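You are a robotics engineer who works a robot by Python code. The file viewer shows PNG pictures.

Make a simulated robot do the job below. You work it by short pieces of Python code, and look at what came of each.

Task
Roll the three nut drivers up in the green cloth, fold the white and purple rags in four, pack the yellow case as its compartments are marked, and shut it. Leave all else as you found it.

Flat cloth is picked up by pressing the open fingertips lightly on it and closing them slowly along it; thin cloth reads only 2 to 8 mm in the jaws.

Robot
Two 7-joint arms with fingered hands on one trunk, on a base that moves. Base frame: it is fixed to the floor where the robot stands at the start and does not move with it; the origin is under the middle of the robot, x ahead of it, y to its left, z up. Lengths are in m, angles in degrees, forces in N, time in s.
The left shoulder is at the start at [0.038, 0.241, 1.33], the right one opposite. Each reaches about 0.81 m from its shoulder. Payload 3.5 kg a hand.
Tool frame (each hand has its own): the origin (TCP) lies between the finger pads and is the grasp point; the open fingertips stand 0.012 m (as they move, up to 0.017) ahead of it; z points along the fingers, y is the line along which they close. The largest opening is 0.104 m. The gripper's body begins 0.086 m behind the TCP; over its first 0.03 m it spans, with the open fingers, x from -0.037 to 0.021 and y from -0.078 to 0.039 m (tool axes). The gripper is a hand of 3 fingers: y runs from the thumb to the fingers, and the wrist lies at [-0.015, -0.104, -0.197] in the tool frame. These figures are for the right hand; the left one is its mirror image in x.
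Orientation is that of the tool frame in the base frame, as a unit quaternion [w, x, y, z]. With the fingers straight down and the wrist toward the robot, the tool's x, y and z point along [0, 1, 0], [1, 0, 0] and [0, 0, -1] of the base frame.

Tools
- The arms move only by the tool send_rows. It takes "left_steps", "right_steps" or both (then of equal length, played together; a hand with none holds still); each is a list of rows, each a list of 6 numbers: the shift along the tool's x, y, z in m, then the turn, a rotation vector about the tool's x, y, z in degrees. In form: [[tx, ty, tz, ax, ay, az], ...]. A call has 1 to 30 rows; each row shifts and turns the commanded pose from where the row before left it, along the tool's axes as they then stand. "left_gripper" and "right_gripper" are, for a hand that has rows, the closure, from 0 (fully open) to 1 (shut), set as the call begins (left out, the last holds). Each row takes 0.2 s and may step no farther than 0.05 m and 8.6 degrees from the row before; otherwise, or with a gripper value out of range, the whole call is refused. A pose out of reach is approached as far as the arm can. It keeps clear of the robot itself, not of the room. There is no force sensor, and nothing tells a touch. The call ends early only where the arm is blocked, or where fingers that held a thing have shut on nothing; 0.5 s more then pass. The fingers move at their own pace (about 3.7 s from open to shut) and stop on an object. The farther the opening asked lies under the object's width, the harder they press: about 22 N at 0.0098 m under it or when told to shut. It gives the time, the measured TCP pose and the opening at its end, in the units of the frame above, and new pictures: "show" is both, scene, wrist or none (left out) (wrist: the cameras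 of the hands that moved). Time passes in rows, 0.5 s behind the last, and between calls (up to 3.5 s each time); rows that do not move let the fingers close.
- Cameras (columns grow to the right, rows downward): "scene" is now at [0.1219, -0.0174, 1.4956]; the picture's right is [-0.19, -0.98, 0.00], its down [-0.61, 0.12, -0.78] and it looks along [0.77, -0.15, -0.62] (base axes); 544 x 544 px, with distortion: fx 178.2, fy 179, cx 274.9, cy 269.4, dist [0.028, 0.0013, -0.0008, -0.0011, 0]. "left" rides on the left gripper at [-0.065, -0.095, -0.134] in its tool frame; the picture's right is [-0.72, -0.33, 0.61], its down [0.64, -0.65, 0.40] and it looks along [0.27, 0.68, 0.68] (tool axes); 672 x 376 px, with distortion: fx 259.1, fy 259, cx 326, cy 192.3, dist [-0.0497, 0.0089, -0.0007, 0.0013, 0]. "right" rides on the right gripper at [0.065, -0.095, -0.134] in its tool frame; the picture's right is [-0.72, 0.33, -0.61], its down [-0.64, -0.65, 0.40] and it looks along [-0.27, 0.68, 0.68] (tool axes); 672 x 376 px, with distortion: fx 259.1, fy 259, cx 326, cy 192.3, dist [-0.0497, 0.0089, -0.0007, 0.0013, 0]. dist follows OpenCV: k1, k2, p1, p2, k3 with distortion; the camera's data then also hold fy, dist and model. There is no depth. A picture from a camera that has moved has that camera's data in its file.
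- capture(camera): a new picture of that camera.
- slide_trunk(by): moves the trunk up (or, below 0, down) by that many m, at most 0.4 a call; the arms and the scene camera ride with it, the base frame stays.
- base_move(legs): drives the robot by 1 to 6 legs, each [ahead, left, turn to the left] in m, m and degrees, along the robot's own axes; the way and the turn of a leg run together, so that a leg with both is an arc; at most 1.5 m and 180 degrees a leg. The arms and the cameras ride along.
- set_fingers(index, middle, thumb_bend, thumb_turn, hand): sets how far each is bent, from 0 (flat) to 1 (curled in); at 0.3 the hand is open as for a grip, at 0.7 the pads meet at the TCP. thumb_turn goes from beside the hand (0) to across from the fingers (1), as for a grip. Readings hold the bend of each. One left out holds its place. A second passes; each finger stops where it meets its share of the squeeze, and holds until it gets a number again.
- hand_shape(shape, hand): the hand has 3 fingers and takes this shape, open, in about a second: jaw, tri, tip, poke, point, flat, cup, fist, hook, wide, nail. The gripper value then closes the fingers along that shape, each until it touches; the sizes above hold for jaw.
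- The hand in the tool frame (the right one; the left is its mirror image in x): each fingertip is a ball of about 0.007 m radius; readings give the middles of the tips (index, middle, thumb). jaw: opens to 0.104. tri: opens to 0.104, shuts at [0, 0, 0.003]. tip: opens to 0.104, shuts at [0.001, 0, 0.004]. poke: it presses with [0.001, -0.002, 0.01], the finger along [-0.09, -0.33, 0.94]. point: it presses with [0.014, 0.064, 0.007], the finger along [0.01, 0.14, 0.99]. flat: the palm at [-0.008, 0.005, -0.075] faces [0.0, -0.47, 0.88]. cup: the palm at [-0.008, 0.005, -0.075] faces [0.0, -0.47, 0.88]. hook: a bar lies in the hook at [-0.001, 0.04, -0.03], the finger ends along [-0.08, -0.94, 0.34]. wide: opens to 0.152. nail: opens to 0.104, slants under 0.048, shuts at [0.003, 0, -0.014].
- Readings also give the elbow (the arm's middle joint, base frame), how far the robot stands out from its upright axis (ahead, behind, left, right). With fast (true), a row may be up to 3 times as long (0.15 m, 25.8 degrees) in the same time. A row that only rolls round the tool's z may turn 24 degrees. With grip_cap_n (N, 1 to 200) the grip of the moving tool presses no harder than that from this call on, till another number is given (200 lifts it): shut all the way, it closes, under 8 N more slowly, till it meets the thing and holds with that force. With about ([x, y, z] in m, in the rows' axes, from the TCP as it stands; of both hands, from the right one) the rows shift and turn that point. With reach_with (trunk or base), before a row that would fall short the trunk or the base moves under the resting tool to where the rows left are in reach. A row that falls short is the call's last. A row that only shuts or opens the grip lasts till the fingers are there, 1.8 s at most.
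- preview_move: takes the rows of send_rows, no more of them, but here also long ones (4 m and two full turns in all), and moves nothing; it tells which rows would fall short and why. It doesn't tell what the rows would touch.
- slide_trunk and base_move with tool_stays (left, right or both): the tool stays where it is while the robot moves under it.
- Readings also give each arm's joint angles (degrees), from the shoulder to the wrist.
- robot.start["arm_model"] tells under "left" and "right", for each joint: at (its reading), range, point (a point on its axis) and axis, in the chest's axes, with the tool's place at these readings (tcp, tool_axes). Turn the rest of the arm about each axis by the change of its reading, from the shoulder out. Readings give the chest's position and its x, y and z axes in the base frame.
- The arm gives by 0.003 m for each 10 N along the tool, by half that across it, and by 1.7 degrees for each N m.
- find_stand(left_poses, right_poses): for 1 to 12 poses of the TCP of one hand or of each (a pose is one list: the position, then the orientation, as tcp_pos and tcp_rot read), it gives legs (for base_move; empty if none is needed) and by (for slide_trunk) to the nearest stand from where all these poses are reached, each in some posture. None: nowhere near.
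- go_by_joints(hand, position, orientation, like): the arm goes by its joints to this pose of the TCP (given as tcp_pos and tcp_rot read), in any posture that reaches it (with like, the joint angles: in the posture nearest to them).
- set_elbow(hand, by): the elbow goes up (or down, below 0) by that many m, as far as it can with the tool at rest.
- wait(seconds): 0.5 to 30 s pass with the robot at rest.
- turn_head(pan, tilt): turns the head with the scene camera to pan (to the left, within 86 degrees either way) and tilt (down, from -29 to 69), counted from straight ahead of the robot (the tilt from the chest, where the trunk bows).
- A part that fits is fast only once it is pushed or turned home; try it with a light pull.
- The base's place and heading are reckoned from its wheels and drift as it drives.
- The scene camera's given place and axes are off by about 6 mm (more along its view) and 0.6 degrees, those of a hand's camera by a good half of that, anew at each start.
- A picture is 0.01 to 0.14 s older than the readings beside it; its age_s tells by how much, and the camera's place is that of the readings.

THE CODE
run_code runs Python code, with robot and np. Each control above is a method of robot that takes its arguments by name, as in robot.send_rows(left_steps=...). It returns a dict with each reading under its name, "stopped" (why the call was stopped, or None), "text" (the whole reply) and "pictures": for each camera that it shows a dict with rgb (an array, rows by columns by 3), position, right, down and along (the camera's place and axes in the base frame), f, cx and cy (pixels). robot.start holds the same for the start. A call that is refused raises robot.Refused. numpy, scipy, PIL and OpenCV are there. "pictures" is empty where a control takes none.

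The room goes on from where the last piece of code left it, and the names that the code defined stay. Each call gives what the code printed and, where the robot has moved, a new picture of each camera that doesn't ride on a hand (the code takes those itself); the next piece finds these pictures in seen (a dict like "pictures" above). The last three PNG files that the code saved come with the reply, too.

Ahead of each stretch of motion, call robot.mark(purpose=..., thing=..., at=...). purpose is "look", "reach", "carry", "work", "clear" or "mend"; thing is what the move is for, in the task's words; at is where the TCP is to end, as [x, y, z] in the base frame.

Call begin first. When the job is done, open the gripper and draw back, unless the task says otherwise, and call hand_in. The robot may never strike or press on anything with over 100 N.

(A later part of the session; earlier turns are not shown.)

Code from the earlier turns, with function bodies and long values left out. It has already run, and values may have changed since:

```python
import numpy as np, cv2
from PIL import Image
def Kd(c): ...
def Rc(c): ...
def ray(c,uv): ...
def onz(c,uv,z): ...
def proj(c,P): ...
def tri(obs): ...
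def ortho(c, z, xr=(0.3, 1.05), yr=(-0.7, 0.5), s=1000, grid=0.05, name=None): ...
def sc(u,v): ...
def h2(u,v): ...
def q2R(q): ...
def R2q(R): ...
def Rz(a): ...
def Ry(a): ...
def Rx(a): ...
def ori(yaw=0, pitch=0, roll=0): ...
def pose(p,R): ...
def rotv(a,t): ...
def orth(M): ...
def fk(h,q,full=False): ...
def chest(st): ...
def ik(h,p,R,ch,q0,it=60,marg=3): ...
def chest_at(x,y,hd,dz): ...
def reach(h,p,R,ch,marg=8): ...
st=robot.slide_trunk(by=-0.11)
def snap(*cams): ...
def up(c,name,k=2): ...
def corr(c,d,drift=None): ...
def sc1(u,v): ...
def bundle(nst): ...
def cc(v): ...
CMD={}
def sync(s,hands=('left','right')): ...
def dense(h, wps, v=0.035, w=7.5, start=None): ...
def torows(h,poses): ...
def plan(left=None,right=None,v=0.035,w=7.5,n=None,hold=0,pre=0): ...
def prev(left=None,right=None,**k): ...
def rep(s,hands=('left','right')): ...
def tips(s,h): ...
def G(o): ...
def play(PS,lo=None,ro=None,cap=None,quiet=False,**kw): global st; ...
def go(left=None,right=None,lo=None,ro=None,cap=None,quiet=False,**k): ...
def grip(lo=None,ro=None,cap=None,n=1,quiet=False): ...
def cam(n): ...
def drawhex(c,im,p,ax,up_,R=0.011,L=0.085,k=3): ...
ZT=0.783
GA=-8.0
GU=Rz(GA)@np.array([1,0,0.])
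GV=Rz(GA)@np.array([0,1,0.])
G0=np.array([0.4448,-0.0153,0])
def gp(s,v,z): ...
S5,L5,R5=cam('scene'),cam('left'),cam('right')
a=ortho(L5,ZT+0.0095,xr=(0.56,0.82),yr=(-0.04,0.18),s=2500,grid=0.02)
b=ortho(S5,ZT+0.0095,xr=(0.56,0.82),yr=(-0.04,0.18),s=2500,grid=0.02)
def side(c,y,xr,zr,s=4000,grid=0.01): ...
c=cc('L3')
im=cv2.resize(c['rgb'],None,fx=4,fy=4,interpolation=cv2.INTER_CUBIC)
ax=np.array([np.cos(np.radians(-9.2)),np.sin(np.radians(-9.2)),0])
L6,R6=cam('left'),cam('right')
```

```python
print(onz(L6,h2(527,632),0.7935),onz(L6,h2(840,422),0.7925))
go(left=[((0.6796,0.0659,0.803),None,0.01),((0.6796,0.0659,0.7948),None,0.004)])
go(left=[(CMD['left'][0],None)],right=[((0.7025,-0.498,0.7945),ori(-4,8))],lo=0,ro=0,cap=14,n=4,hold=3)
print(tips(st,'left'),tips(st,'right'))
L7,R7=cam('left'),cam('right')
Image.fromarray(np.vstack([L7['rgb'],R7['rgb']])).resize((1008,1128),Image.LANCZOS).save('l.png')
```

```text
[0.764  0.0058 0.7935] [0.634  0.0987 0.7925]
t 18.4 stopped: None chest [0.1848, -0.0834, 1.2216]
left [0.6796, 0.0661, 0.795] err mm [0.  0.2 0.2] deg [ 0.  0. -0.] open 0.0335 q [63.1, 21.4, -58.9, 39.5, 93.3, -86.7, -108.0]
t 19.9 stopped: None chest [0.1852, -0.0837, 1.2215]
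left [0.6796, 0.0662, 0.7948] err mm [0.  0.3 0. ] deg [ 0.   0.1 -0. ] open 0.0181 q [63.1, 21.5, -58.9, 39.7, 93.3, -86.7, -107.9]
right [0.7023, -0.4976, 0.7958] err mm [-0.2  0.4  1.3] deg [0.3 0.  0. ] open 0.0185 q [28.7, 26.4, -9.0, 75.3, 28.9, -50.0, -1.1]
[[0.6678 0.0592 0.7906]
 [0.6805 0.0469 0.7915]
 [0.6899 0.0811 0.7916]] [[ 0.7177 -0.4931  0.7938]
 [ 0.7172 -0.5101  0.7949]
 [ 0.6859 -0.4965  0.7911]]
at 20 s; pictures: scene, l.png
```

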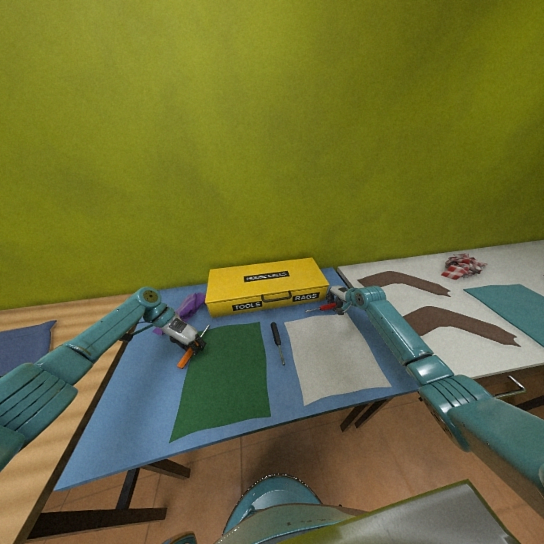

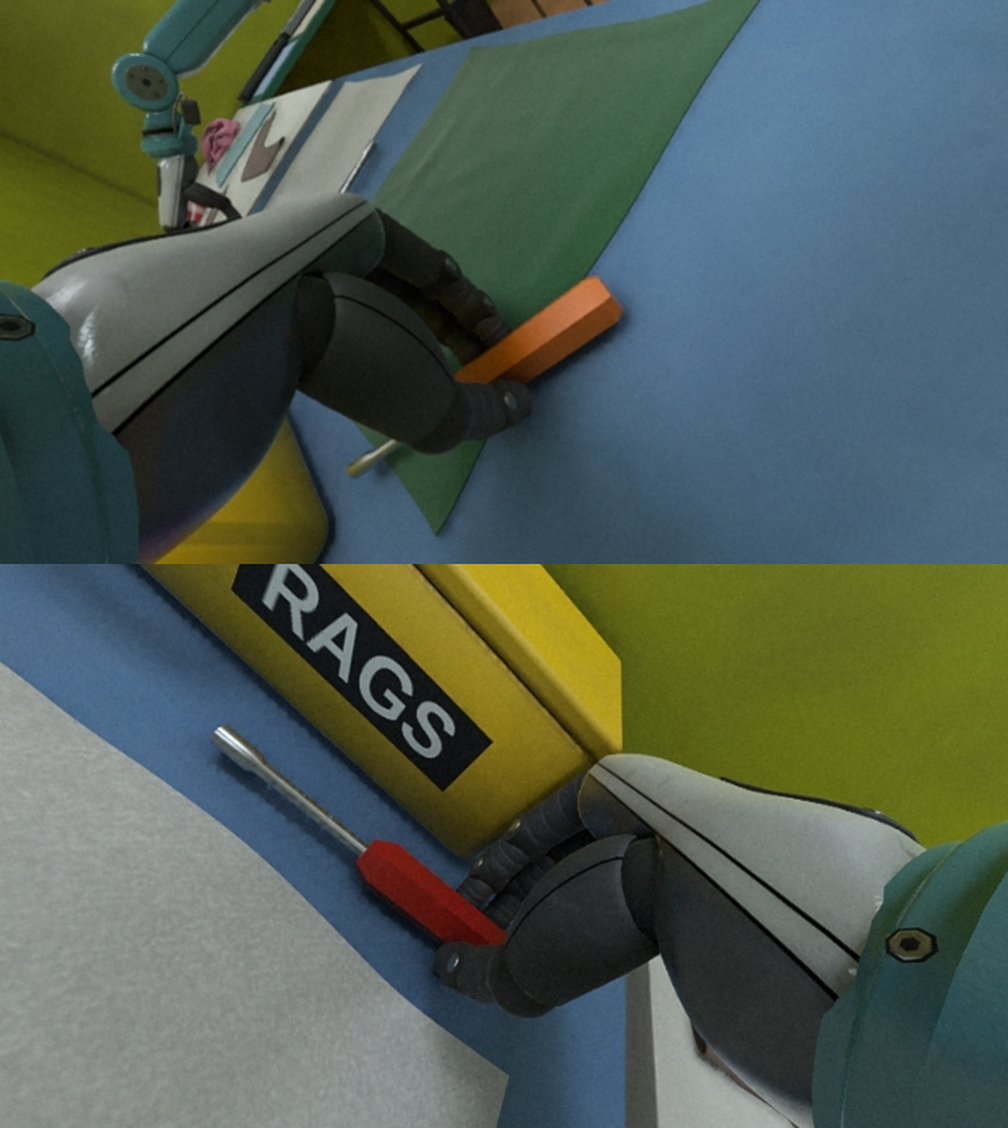

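```python
def hk(u,v,k): return ((u+.5)/k-.5,(v+.5)/k-.5)
pL,RL=CMD['left']
t_=RL.T@(onz(L7,hk(351,473,1.5),0.7935)-pL);b_=RL.T@(onz(L7,hk(609,295,1.5),0.7925)-pL);print(t_,b_)
pR,RR=CMD['right']
print(RR.T@(onz(R7,hk(218,734-564,1.5),0.7925)-pR),RR.T@(onz(R7,hk(366,853-564,1.5),0.7925)-pR))
da=np.degrees(np.arctan2(t_[1]-b_[1],t_[0]-b_[0]));print('skew',da)
robot.mark(purpose='carry',thing='orange nut driver',at=list(gp(0.10,-0.038,0.797)))
go(left=[((0.679,0.066,0.812),None,0.008),(gp(0.17,0.04,0.828),ori(-65),0.03),(gp(0.10,-0.038,0.812),ori(GA+da),0.02),(gp(0.10,-0.038,0.797),None,0.006)])
L8=cam('left');up(L8,'l.png');S8=cam('scene');ortho(S8,ZT+0.01,xr=(0.4,0.8),yr=(-0.3,0.2),s=2000,grid=0.02,name='s.png')
```

```text
[0.1086 0.0066 0.0013] [-0.0556 -0.0056  0.0023]
[ 0.1262 -0.0007  0.0019] [ 0.0574 -0.0001  0.002 ]
skew 4.220084103609715
t 24.5 stopped: None chest [0.1851, -0.0836, 1.2215]
left [0.5382, -0.0666, 0.7963] err mm [-0.3  0.2 -0.7] deg [ 0.1  0.1 -0.1] open 0.0172 q [23.3, 17.9, -59.2, 114.3, -9.3, -90.2, 62.4]
at 25 s; pictures: scene, l.png, s.png
```

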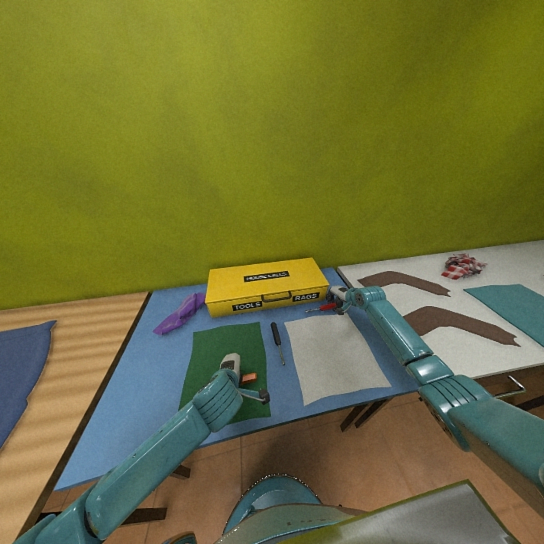

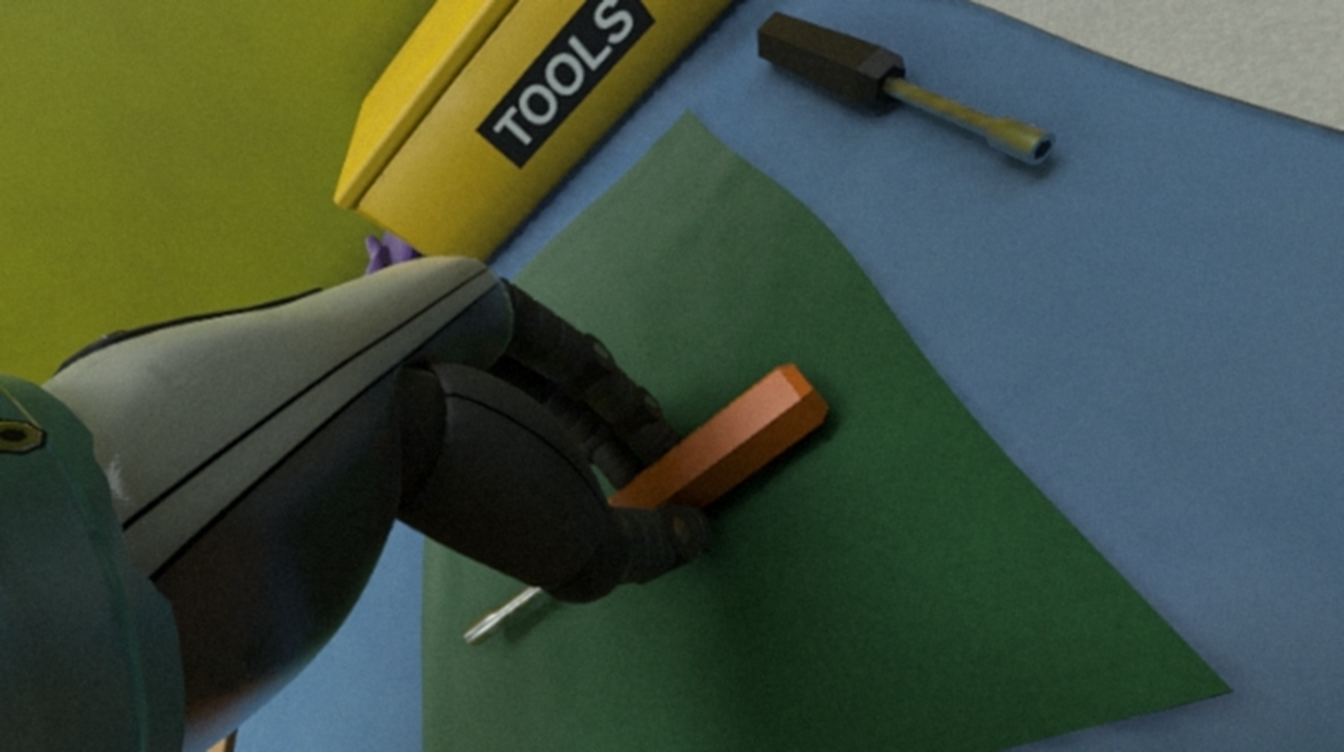

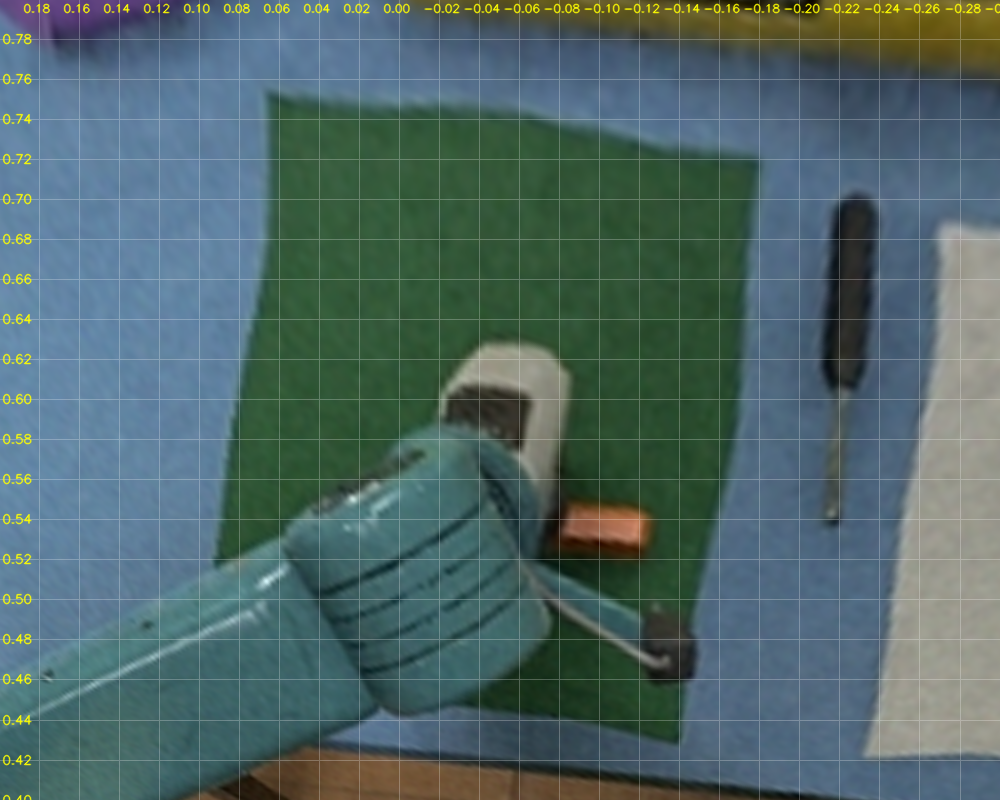

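```python
def gsv(P): return (np.array(P)-G0)@np.array([GU,GV]).T
print('orange',gsv(onz(L8,h2(470,638),0.7945)),gsv(onz(L8,h2(808,388),0.7945)))
print('black',onz(L8,h2(1044,148),0.7925),onz(L8,h2(886,84),0.7925))
robot.mark(purpose='reach',thing='black nut driver',at=[0.65,-0.2228,0.7945])
grip(lo=0.034,n=2,quiet=True)
Lw=[(gp(0.10,-0.038,0.83),None,0.015),((0.61,-0.17,0.845),ori(-60)),((0.648,-0.2228,0.822),ori(-93.6),0.02)]
prev(left=Lw+[((0.648,-0.2228,0.7945),None,0.01)])
```

```text
orange [0.0955 0.07  ] [ 0.1003 -0.0943]
black [ 0.5383 -0.216   0.7925] [ 0.6079 -0.2206  0.7925]
17 rows: every row is in reach
left fingertips at the last pose, as now bent (base frame): [[0.64, -0.246, 0.79], [0.657, -0.247, 0.79], [0.649, -0.198, 0.791]]
at 26 s; pictures: scene
```

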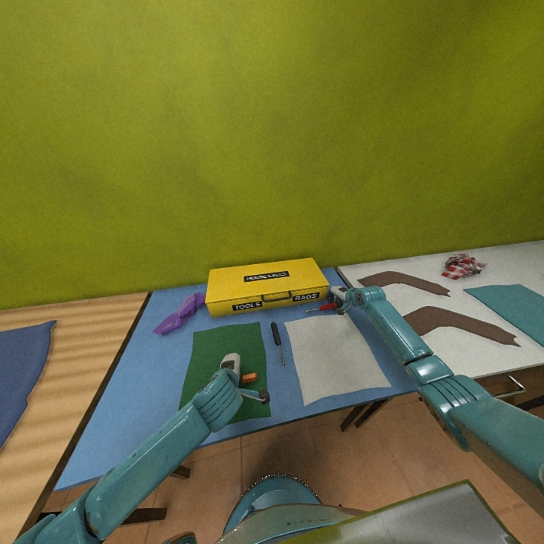

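```python
go(left=Lw[:2]+[((0.648,-0.2232,0.818),ori(-93.8),0.02),((0.648,-0.2232,0.7945),None,0.007)])
print(tips(st,'left'))
L9=cam('left');up(L9,'l.png')
if abs(st['left_tcp_pos'][2]-0.7945)<0.002:
    grip(lo=0,n=3);print(tips(st,'left'))
L10=cam('left');up(L10,'r.png')
S9=cam('scene');ortho(S9,ZT+0.01,xr=(0.4,0.8),yr=(-0.3,0.2),s=2000,grid=0.02,name='s.png')
```

```text
t 29.9 stopped: None chest [0.1851, -0.0835, 1.2215]
left [0.6472, -0.2228, 0.7938] err mm [-0.8  0.4 -0.7] deg [0. 0. 0.] open 0.0338 q [64.2, -5.3, -72.2, 39.8, 85.1, -53.4, -57.2]
[[ 0.6398 -0.2469  0.79  ]
 [ 0.6561 -0.2479  0.7907]
 [ 0.6494 -0.1967  0.7915]]
t 31.5 stopped: None chest [0.185, -0.0835, 1.2216]
left [0.6472, -0.2227, 0.7944] err mm [-0.8  0.5 -0.1] deg [0. 0. 0.] open 0.0173 q [64.3, -5.2, -72.2, 40.0, 85.0, -53.5, -57.0]
[[ 0.6411 -0.2364  0.7908]
 [ 0.6569 -0.2398  0.7902]
 [ 0.6483 -0.2046  0.7909]]
at 32 s; pictures: scene, l.png, r.png, s.png
```

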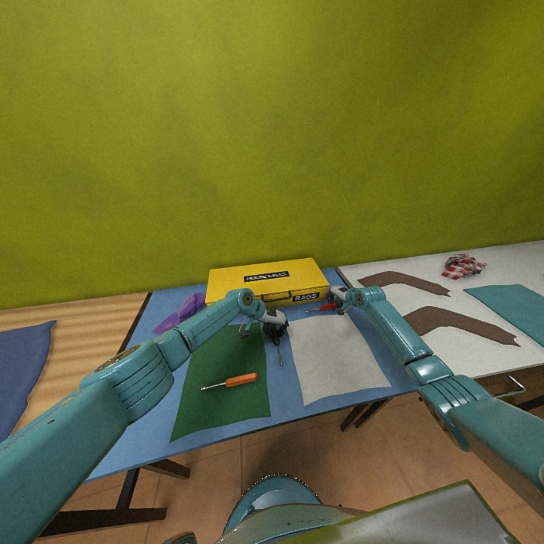

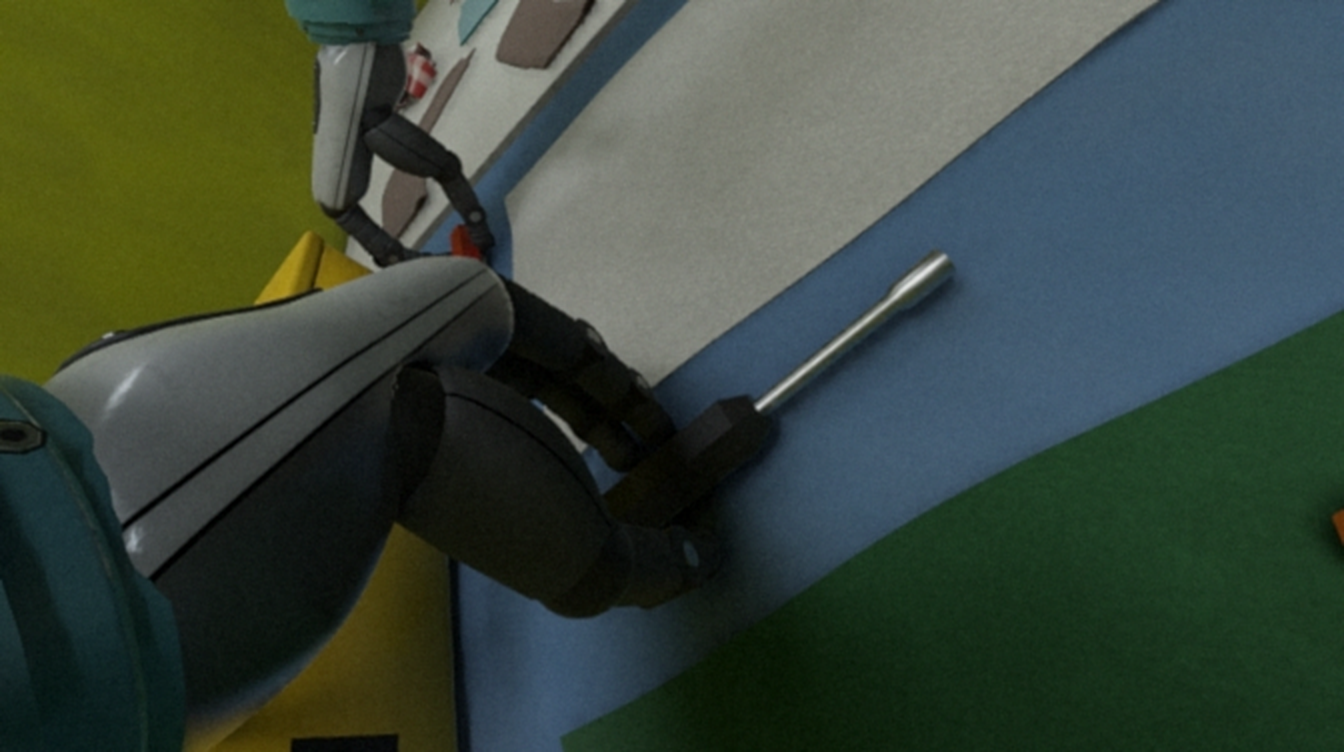

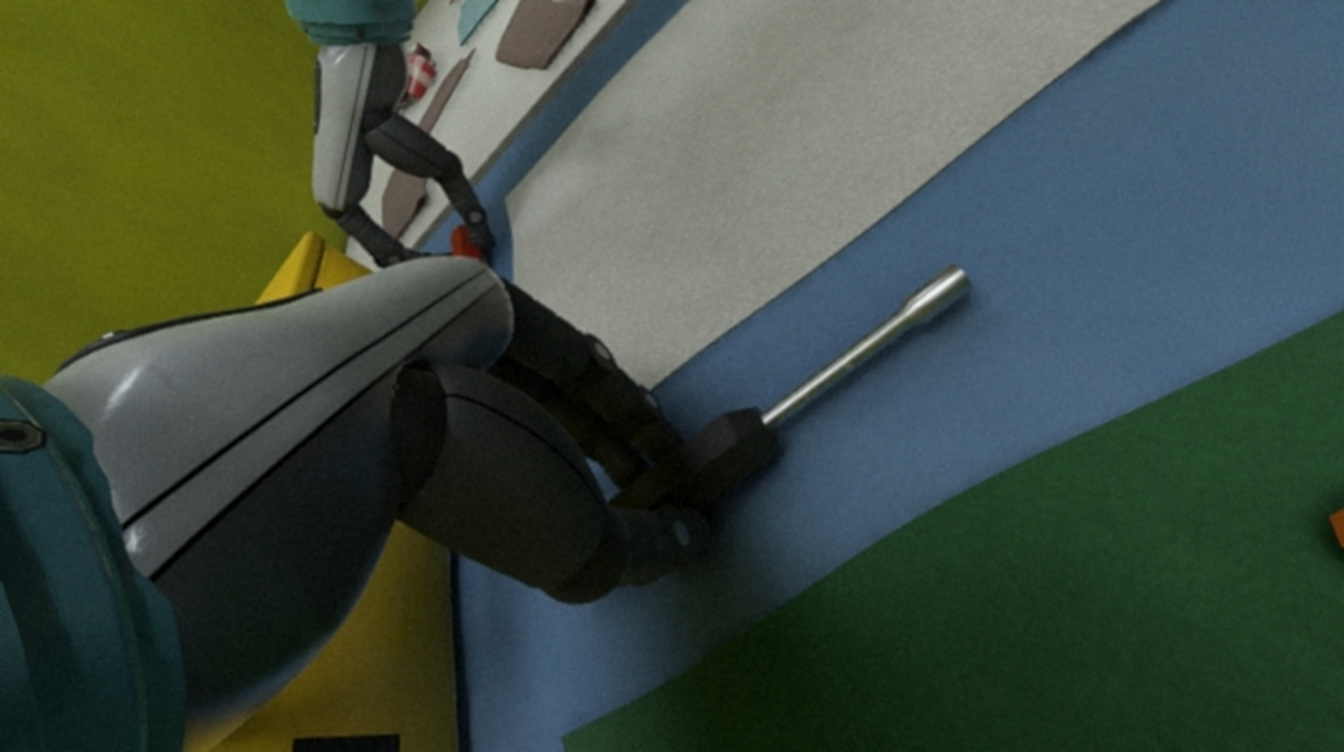

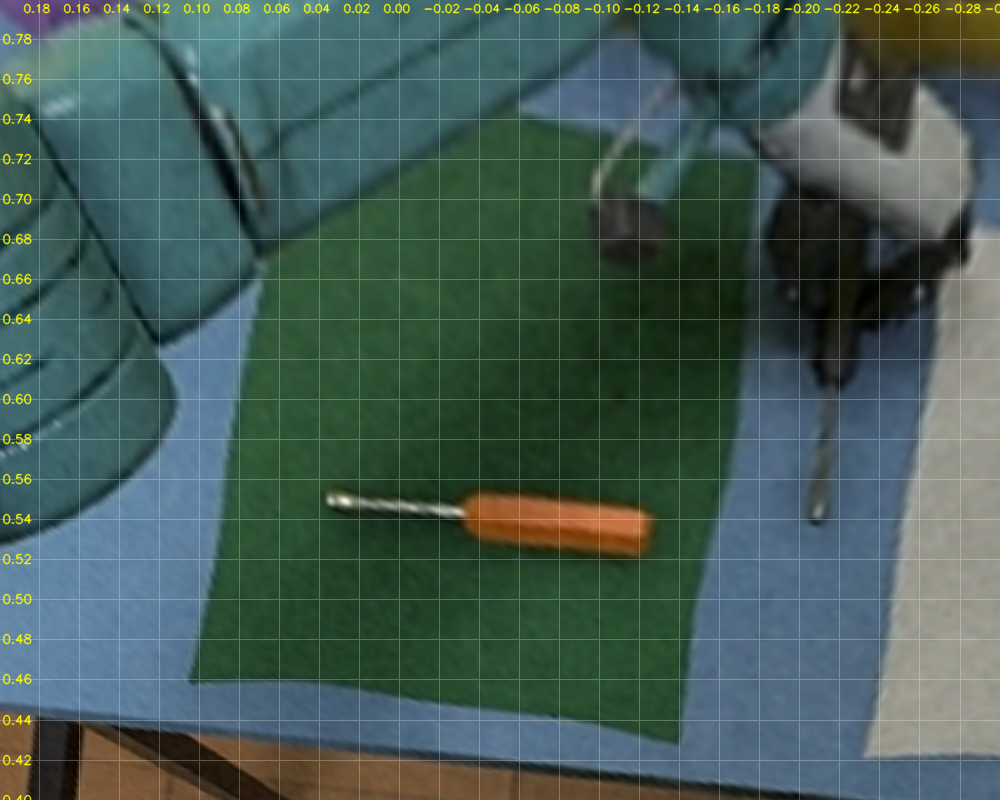

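```python
pL,RL=CMD['left']
bt_=RL.T@(onz(L10,h2(962,276),0.7925)-pL);bn_=RL.T@(onz(L10,h2(765,421),0.7925)-pL);print(bt_,bn_)
DA=-6.4
robot.mark(purpose='carry',thing='red and black nut drivers',at=list(gp(0.139,-0.06,0.7975)))
Lw=[((0.646,-0.221,0.815),None,0.008),(gp(0.17,0.0,0.845),ori(-55),0.04),(gp(0.13,0.19,0.84),ori(-15),0.04),(gp(0.125,0.19,0.838),ori(-12),0.001)]
Rw=[((0.698,-0.497,0.812),None,0.006),((0.62,-0.36,0.828),ori(-5,6),0.03),(gp(0.143,-0.07,0.822),ori(DA,2),0.035),(gp(0.139,-0.06,0.808),None,0.012),(gp(0.139,-0.06,0.7972),None,0.005)]
PS,RW=plan(Lw,Rw)
print([round(float(np.linalg.norm(a[0]-b[0])),2) for a,b in zip(PS['left'],PS['right'])])
prev(Lw,Rw)
```

```text
[-0.108  -0.0065  0.002 ] [-0.0401 -0.0028  0.002 ]
[0.28, 0.28, 0.28, 0.29, 0.3, 0.31, 0.32, 0.33, 0.33, 0.34, 0.34, 0.34, 0.33, 0.31, 0.28, 0.26, 0.25, 0.25, 0.25, 0.25]
20 rows: every row is in reach
left fingertips at the last pose, as now bent (base frame): [[0.608, 0.147, 0.834], [0.614, 0.163, 0.834], [0.578, 0.159, 0.835]]
right fingertips at the last pose, as now bent (base frame): [[0.588, -0.091, 0.795], [0.588, -0.107, 0.796], [0.557, -0.092, 0.795]]
at 32 s; pictures: scene
```

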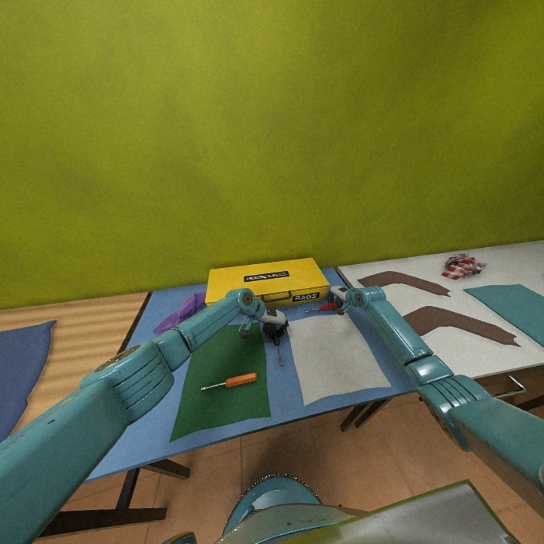

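```python
go(Lw,Rw[:-1]+[(gp(0.139,-0.06,0.804),None,0.006)])
L11,R11=cam('left'),cam('right');up(L11,'l.png');up(R11,'r.png')
```

```text
t 35.8 stopped: None chest [0.1852, -0.0837, 1.2219]
left [0.595, 0.1554, 0.8383] err mm [-0.  -0.1  0.3] deg [-0.1  0.2 -0.3] open 0.015 q [40.2, 68.6, -65.5, 123.5, 24.9, -55.0, 62.3]
right [0.5738, -0.0939, 0.8046] err mm [-0.3  0.2  0.6] deg [0.2 0.3 0.2] open 0.0182 q [25.0, -0.4, -55.6, 97.7, -16.9, -86.3, 55.0]
at 36 s; pictures: scene, l.png, r.png
```

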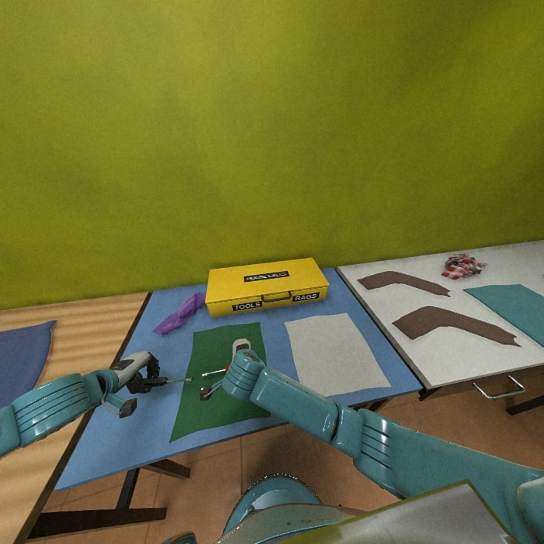

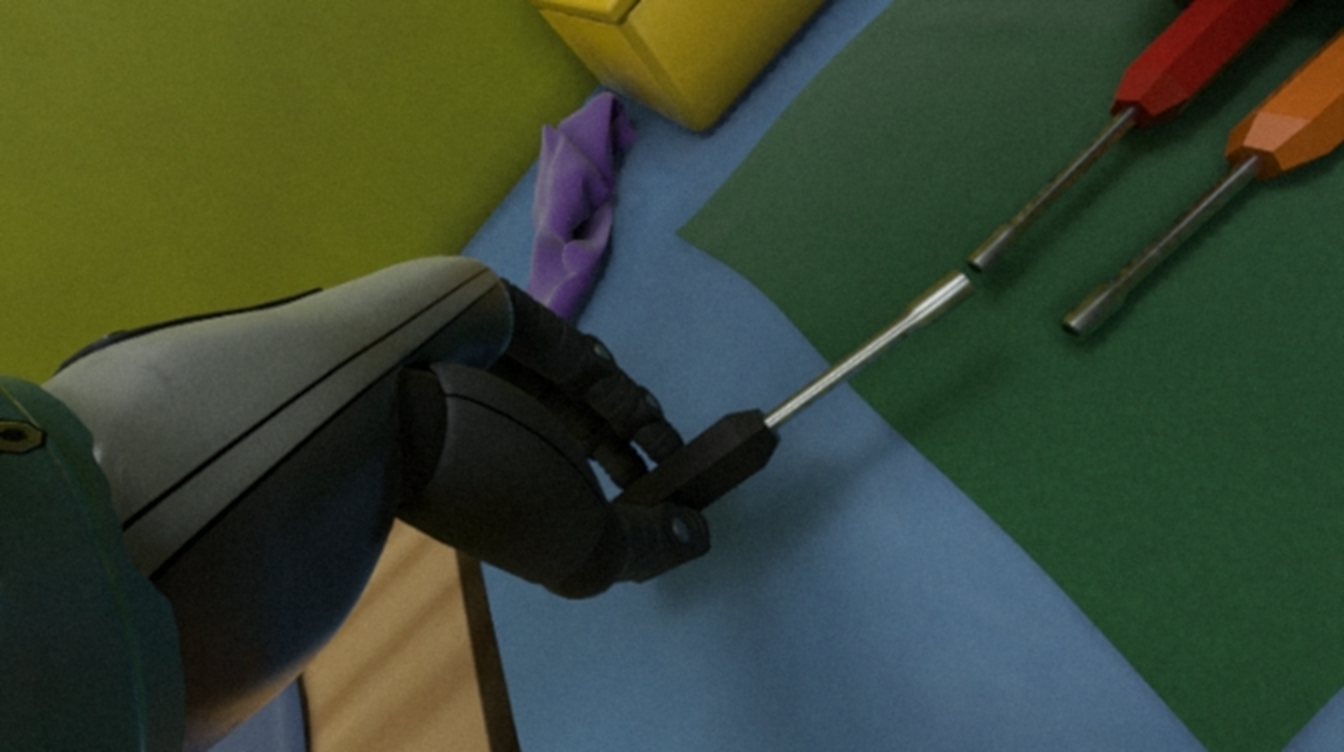

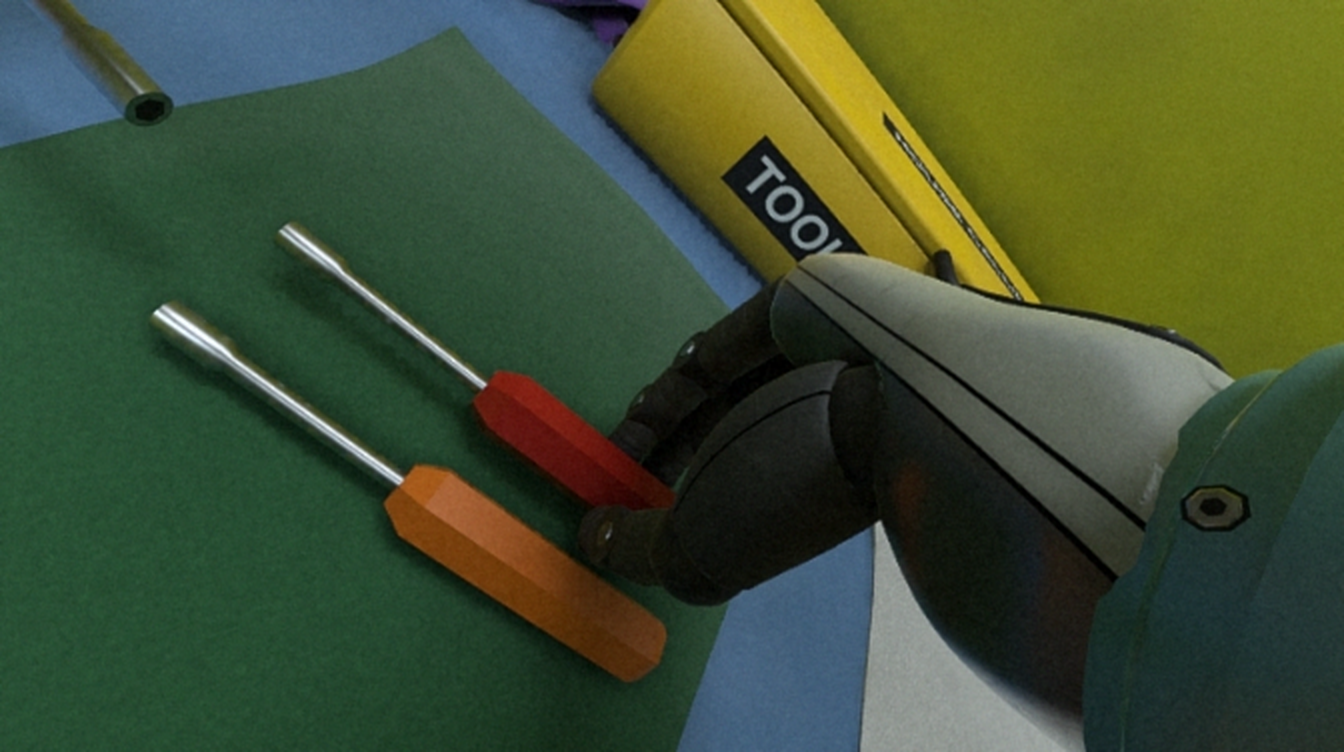

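```python
print(st['left_fingertips'],st['left_bend'])
for k,(a,b) in dict(red_tip=((285,230),(975,265)),red_neck=((483,386),(1128,112)),or_tip=((160,313),(1071,325)),or_neck=((400,480),(1255,160)),bl_tip=((149,108),(963,281))).items():
    P,e=tri([(R11,h2(*a)),(L11,h2(*b))]);print(k,P,e,gsv(P), CMD['left'][1].T@(P-CMD['left'][0]) if k=='bl_tip' else '')
print(gsv(onz(R11,h2(652,652),0.7945)))
a=cv2.resize(L10['rgb'][180:290,280:420],None,fx=5,fy=5,interpolation=cv2.INTER_CUBIC);b=cv2.resize(L11['rgb'][180:290,280:420],None,fx=5,fy=5,interpolation=cv2.INTER_CUBIC)
Image.fromarray(np.clip((np.hstack([a,b])/255.)**0.55*300,0,255).astype(np.uint8)).save('l.png')
```

```text
[[-0.0052, 0.0141, 0.0036], [0.0108, 0.0164, 0.0042], [-0.0001, -0.0181, 0.0035]] [0.64, 0.63, 0.64, 1.0]
red_tip [0.584  0.0309 0.802 ] [0.0001, 0.0001] [0.1314 0.0651] 
red_neck [ 0.5782 -0.0361  0.8019] [0.0002, 0.0002] [ 0.135 -0.002] 
or_tip [0.5492 0.0351 0.7957] [0.0007, 0.0007] [0.0964 0.0644] 
or_neck [ 0.5426 -0.0313  0.7954] [0.0003, 0.0003] [ 0.0991 -0.0022] 
bl_tip [0.5662 0.0516 0.8336] [0.0001, 0.0001] [0.1109 0.0831] [-0.1076 -0.0066  0.0044]
[ 0.1035 -0.0956]
at 36 s; pictures: l.png
```

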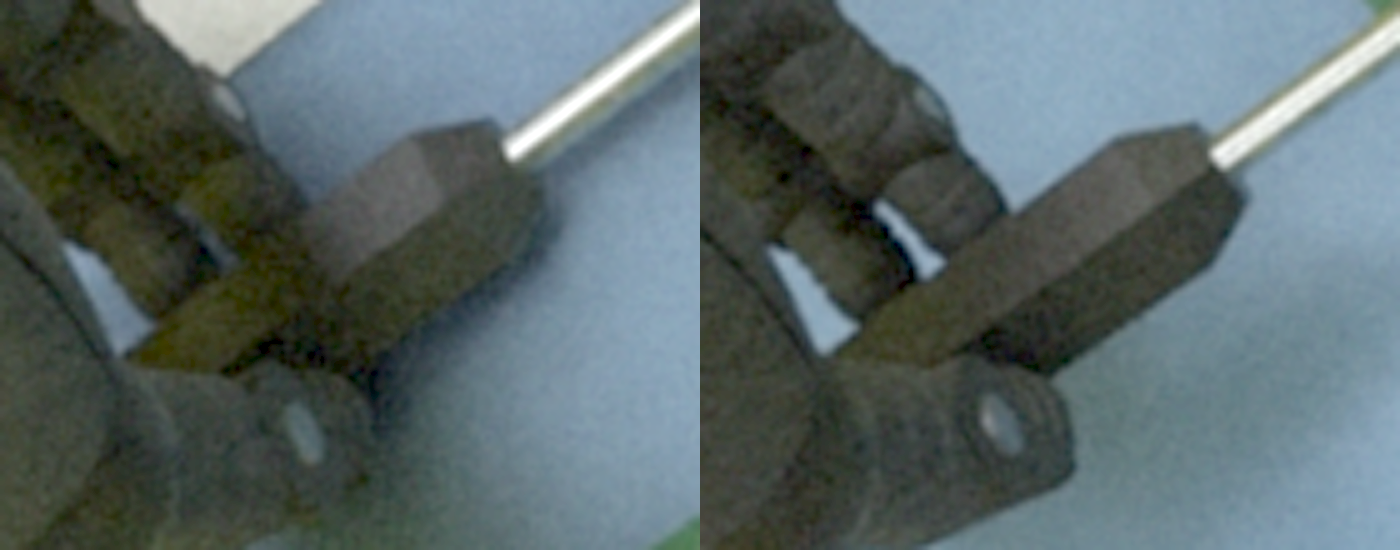

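```python
go(left=[(gp(0.1165,0.165,0.822),ori(-4),0.02)],right=[(gp(0.139,-0.06,0.7972),None,0.006)],cap=8)
grip(ro=0.027,n=1,quiet=True)
robot.mark(purpose='carry',thing='black nut driver',at=list(gp(0.1155,0.043,0.807)))
Rw=[(gp(0.141,-0.06,0.808),None,0.01),(gp(0.14,-0.07,0.83),None,0.02),(gp(0.07,-0.19,0.84),ori(5),0.04),(gp(0.06,-0.19,0.84),None,0.005)]
Lw=[(gp(0.116,0.155,0.822),None,0.004),(gp(0.1155,0.06,0.82),ori(-1.7),0.03),(gp(0.1155,0.043,0.8095),None,0.01)]
go(Lw,Rw)
L12,R12=cam('left'),cam('right');up(L12,'l.png');up(R12,'r.png')
```

```text
t 36.7 stopped: None chest [0.1852, -0.0836, 1.2219]
left [0.5836, 0.1316, 0.8219] err mm [ 0.5 -0.3 -0.1] deg [ 0.3 -0.   0.2] open 0.0177 q [36.9, 61.3, -65.5, 124.8, 15.7, -66.9, 73.0]
right [0.5738, -0.0936, 0.7982] err mm [-0.3  0.5  1. ] deg [0.2 0.3 0.2] open 0.0163 q [24.7, -0.3, -55.7, 96.7, -17.1, -85.1, 55.5]
t 40.5 stopped: None chest [0.1853, -0.0837, 1.2213]
left [0.565, 0.0109, 0.8094] err mm [-0.2 -0.3 -0.1] deg [ 0.2 -0.  -0.2] open 0.0175 q [38.7, 37.7, -70.9, 120.8, 6.2, -86.0, 77.4]
right [0.4774, -0.2116, 0.8406] err mm [-0.4  0.2  0.6] deg [ 0.3  0.2 -0.2] open 0.026 q [12.7, 26.7, -48.6, 133.9, -2.9, -89.4, 44.4]
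at 41 s; pictures: scene, l.png, r.png
```

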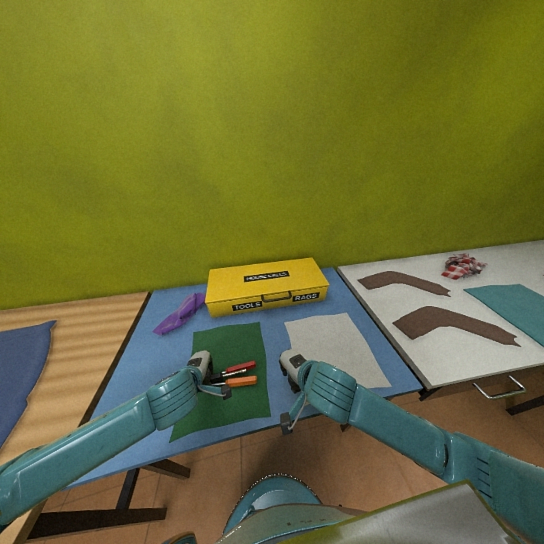

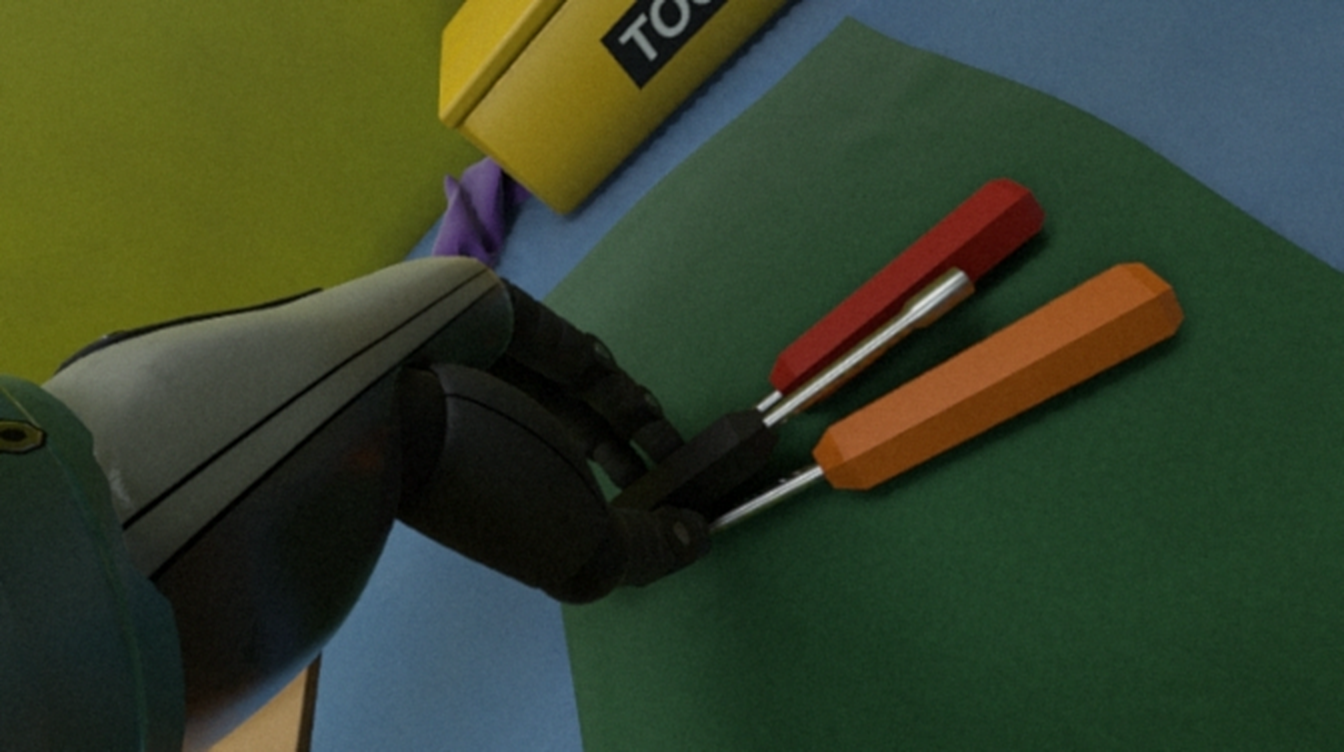

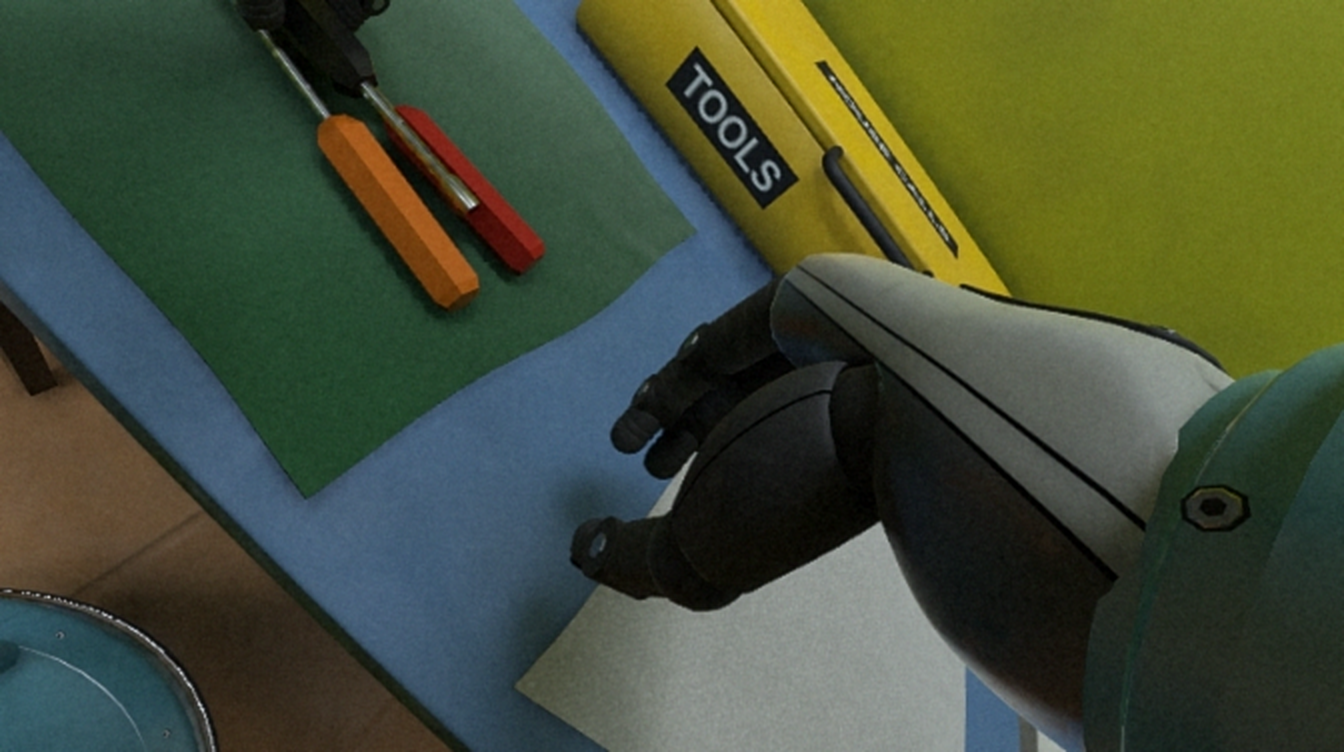

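```python
for k,(a,b) in dict(bl_tip=((472,206),(963,281)),bl_neck=((367,87),(768,422)),red_butt=((533,260),(1025,205)),or_butt=((463,297),(1165,292)),or_neck=((327,118),(822,470))).items():
    P,e=tri([(R12,h2(*a)),(L12,h2(*b))]);print(k,P,e,gsv(P))
go(left=[(gp(0.1155,0.043,0.8065),None,0.004)],quiet=True)
robot.mark(purpose='reach',thing='near hem of the green cloth',at=list(gp(0.022,0.085,0.797)))
grip(lo=0.028,n=1,quiet=True)
Lw=[(gp(0.1155,0.045,0.828),None,0.015),(gp(0.05,0.08,0.83),ori(GA-10,3),0.03),(gp(0.024,0.085,0.812),ori(GA-10,4),0.015)]
Rw=[(gp(0.055,-0.18,0.838),None,0.006),(gp(0.03,-0.10,0.825),ori(GA+10,4),0.03),(gp(0.024,-0.085,0.812),None,0.012)]
prev(Lw,Rw)
go(Lw,Rw,lo=0.028,ro=0.028)
L13,R13,S13=cam('left'),cam('right'),cam('scene');up(L13,'l.png');up(R13,'r.png')
def gortho(c,z,sr=(-0.04,0.33),vr=(-0.16,0.16),s=2000,grid=0.02):
    H=int((sr[1]-sr[0])*s);W=int((vr[1]-vr[0])*s)
    V,S=np.meshgrid(vr[1]-(np.arange(W)+.5)/s,sr[1]-(np.arange(H)+.5)/s)
    uv=proj(c,G0+S.reshape(-1,1)*GU+V.reshape(-1,1)*GV+[0,0,z]).astype(np.float32)
    o=cv2.remap(np.ascontiguousarray(c['rgb']),uv[:,0].reshape(H,W),uv[:,1].reshape(H,W),cv2.INTER_CUBIC);ov=o.copy()
    ss=np.arange(np.ceil(sr[0]/grid-1e-6)*grid,sr[1],grid);vs=np.arange(np.ceil(vr[0]/grid-1e-6)*grid,vr[1],grid)
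    for x in ss:cv2.line(ov,(0,int((sr[1]-x)*s)),(W,int((sr[1]-x)*s)),(255,255,255),1)
    for y in vs:cv2.line(ov,(int((vr[1]-y)*s),0),(int((vr[1]-y)*s),H),(255,255,255),1)
    o=cv2.addWeighted(ov,.2,o,.8,0)
    for x in ss:cv2.putText(o,'%.0f'%(x*100),(2,int((sr[1]-x)*s)+4),0,.42,(255,255,0),1,cv2.LINE_AA)
    for y in vs:cv2.putText(o,'%.0f'%(y*100),(int((vr[1]-y)*s)-9,12),0,.42,(255,255,0),1,cv2.LINE_AA)
    return o
Image.fromarray(np.hstack([gortho(L13,0.785,sr=(-0.04,0.2)),gortho(R13,0.785,sr=(-0.04,0.2))])).save('s.png')
print([gsv(t) for h in('left','right') for t in tips(st,h)])
```

```text
bl_tip [ 0.5532 -0.0953  0.8074] [0.0001, 0.0001] [ 0.1185 -0.0641]
bl_neck [ 0.5611 -0.029   0.8052] [0.0, 0.0] [0.1171 0.0026]
red_butt [ 0.567  -0.1272  0.7962] [0.0011, 0.0011] [ 0.1366 -0.0938]
or_butt [ 0.5215 -0.1218  0.7974] [0.0002, 0.0002] [ 0.0908 -0.0948]
or_neck [ 0.5408 -0.0316  0.7967] [0.0008, 0.0008] [ 0.0973 -0.0028]
7 rows: right hand would fall short: row 5, 6, 7 (row 5: the arm would meet the robot's body; short by 0.016 m and 1.0 degrees; the last pose is in reach with the trunk moved by 0.05 m; with reach_with the robot looks for a place from which the rows are in reach)
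left fingertips at the last pose, as now bent (base frame): [[0.5, 0.053, 0.808], [0.505, 0.069, 0.809], [0.459, 0.073, 0.807]]
right fingertips at the last pose, as now bent (base frame): [[0.477, -0.096, 0.811], [0.478, -0.113, 0.811], [0.435, -0.103, 0.809]]
t 44.3 stopped: None chest [0.1856, -0.0837, 1.2208]
left [0.4994, 0.0595, 0.8285] err mm [19.  -6.  16.5] deg [ 0.1  0.7 -0.1] open 0.0279 q [33.2, 57.9, -75.2, 138.3, 0.6, -71.8, 72.9]
right [0.4633, -0.1352, 0.8293] err mm [  6.6 -32.4  17.3] deg [0.1 1.  0.9] open 0.0265 q [12.1, 14.8, -60.6, 127.1, -19.6, -91.8, 49.5]
[array([0.0638, 0.0723]), array([0.0671, 0.0884]), array([0.022 , 0.0852]), array([ 0.0547, -0.1064]), array([ 0.0577, -0.1228]), array([ 0.0133, -0.1197])]
at 44 s; pictures: scene, l.png, r.png, s.png
```

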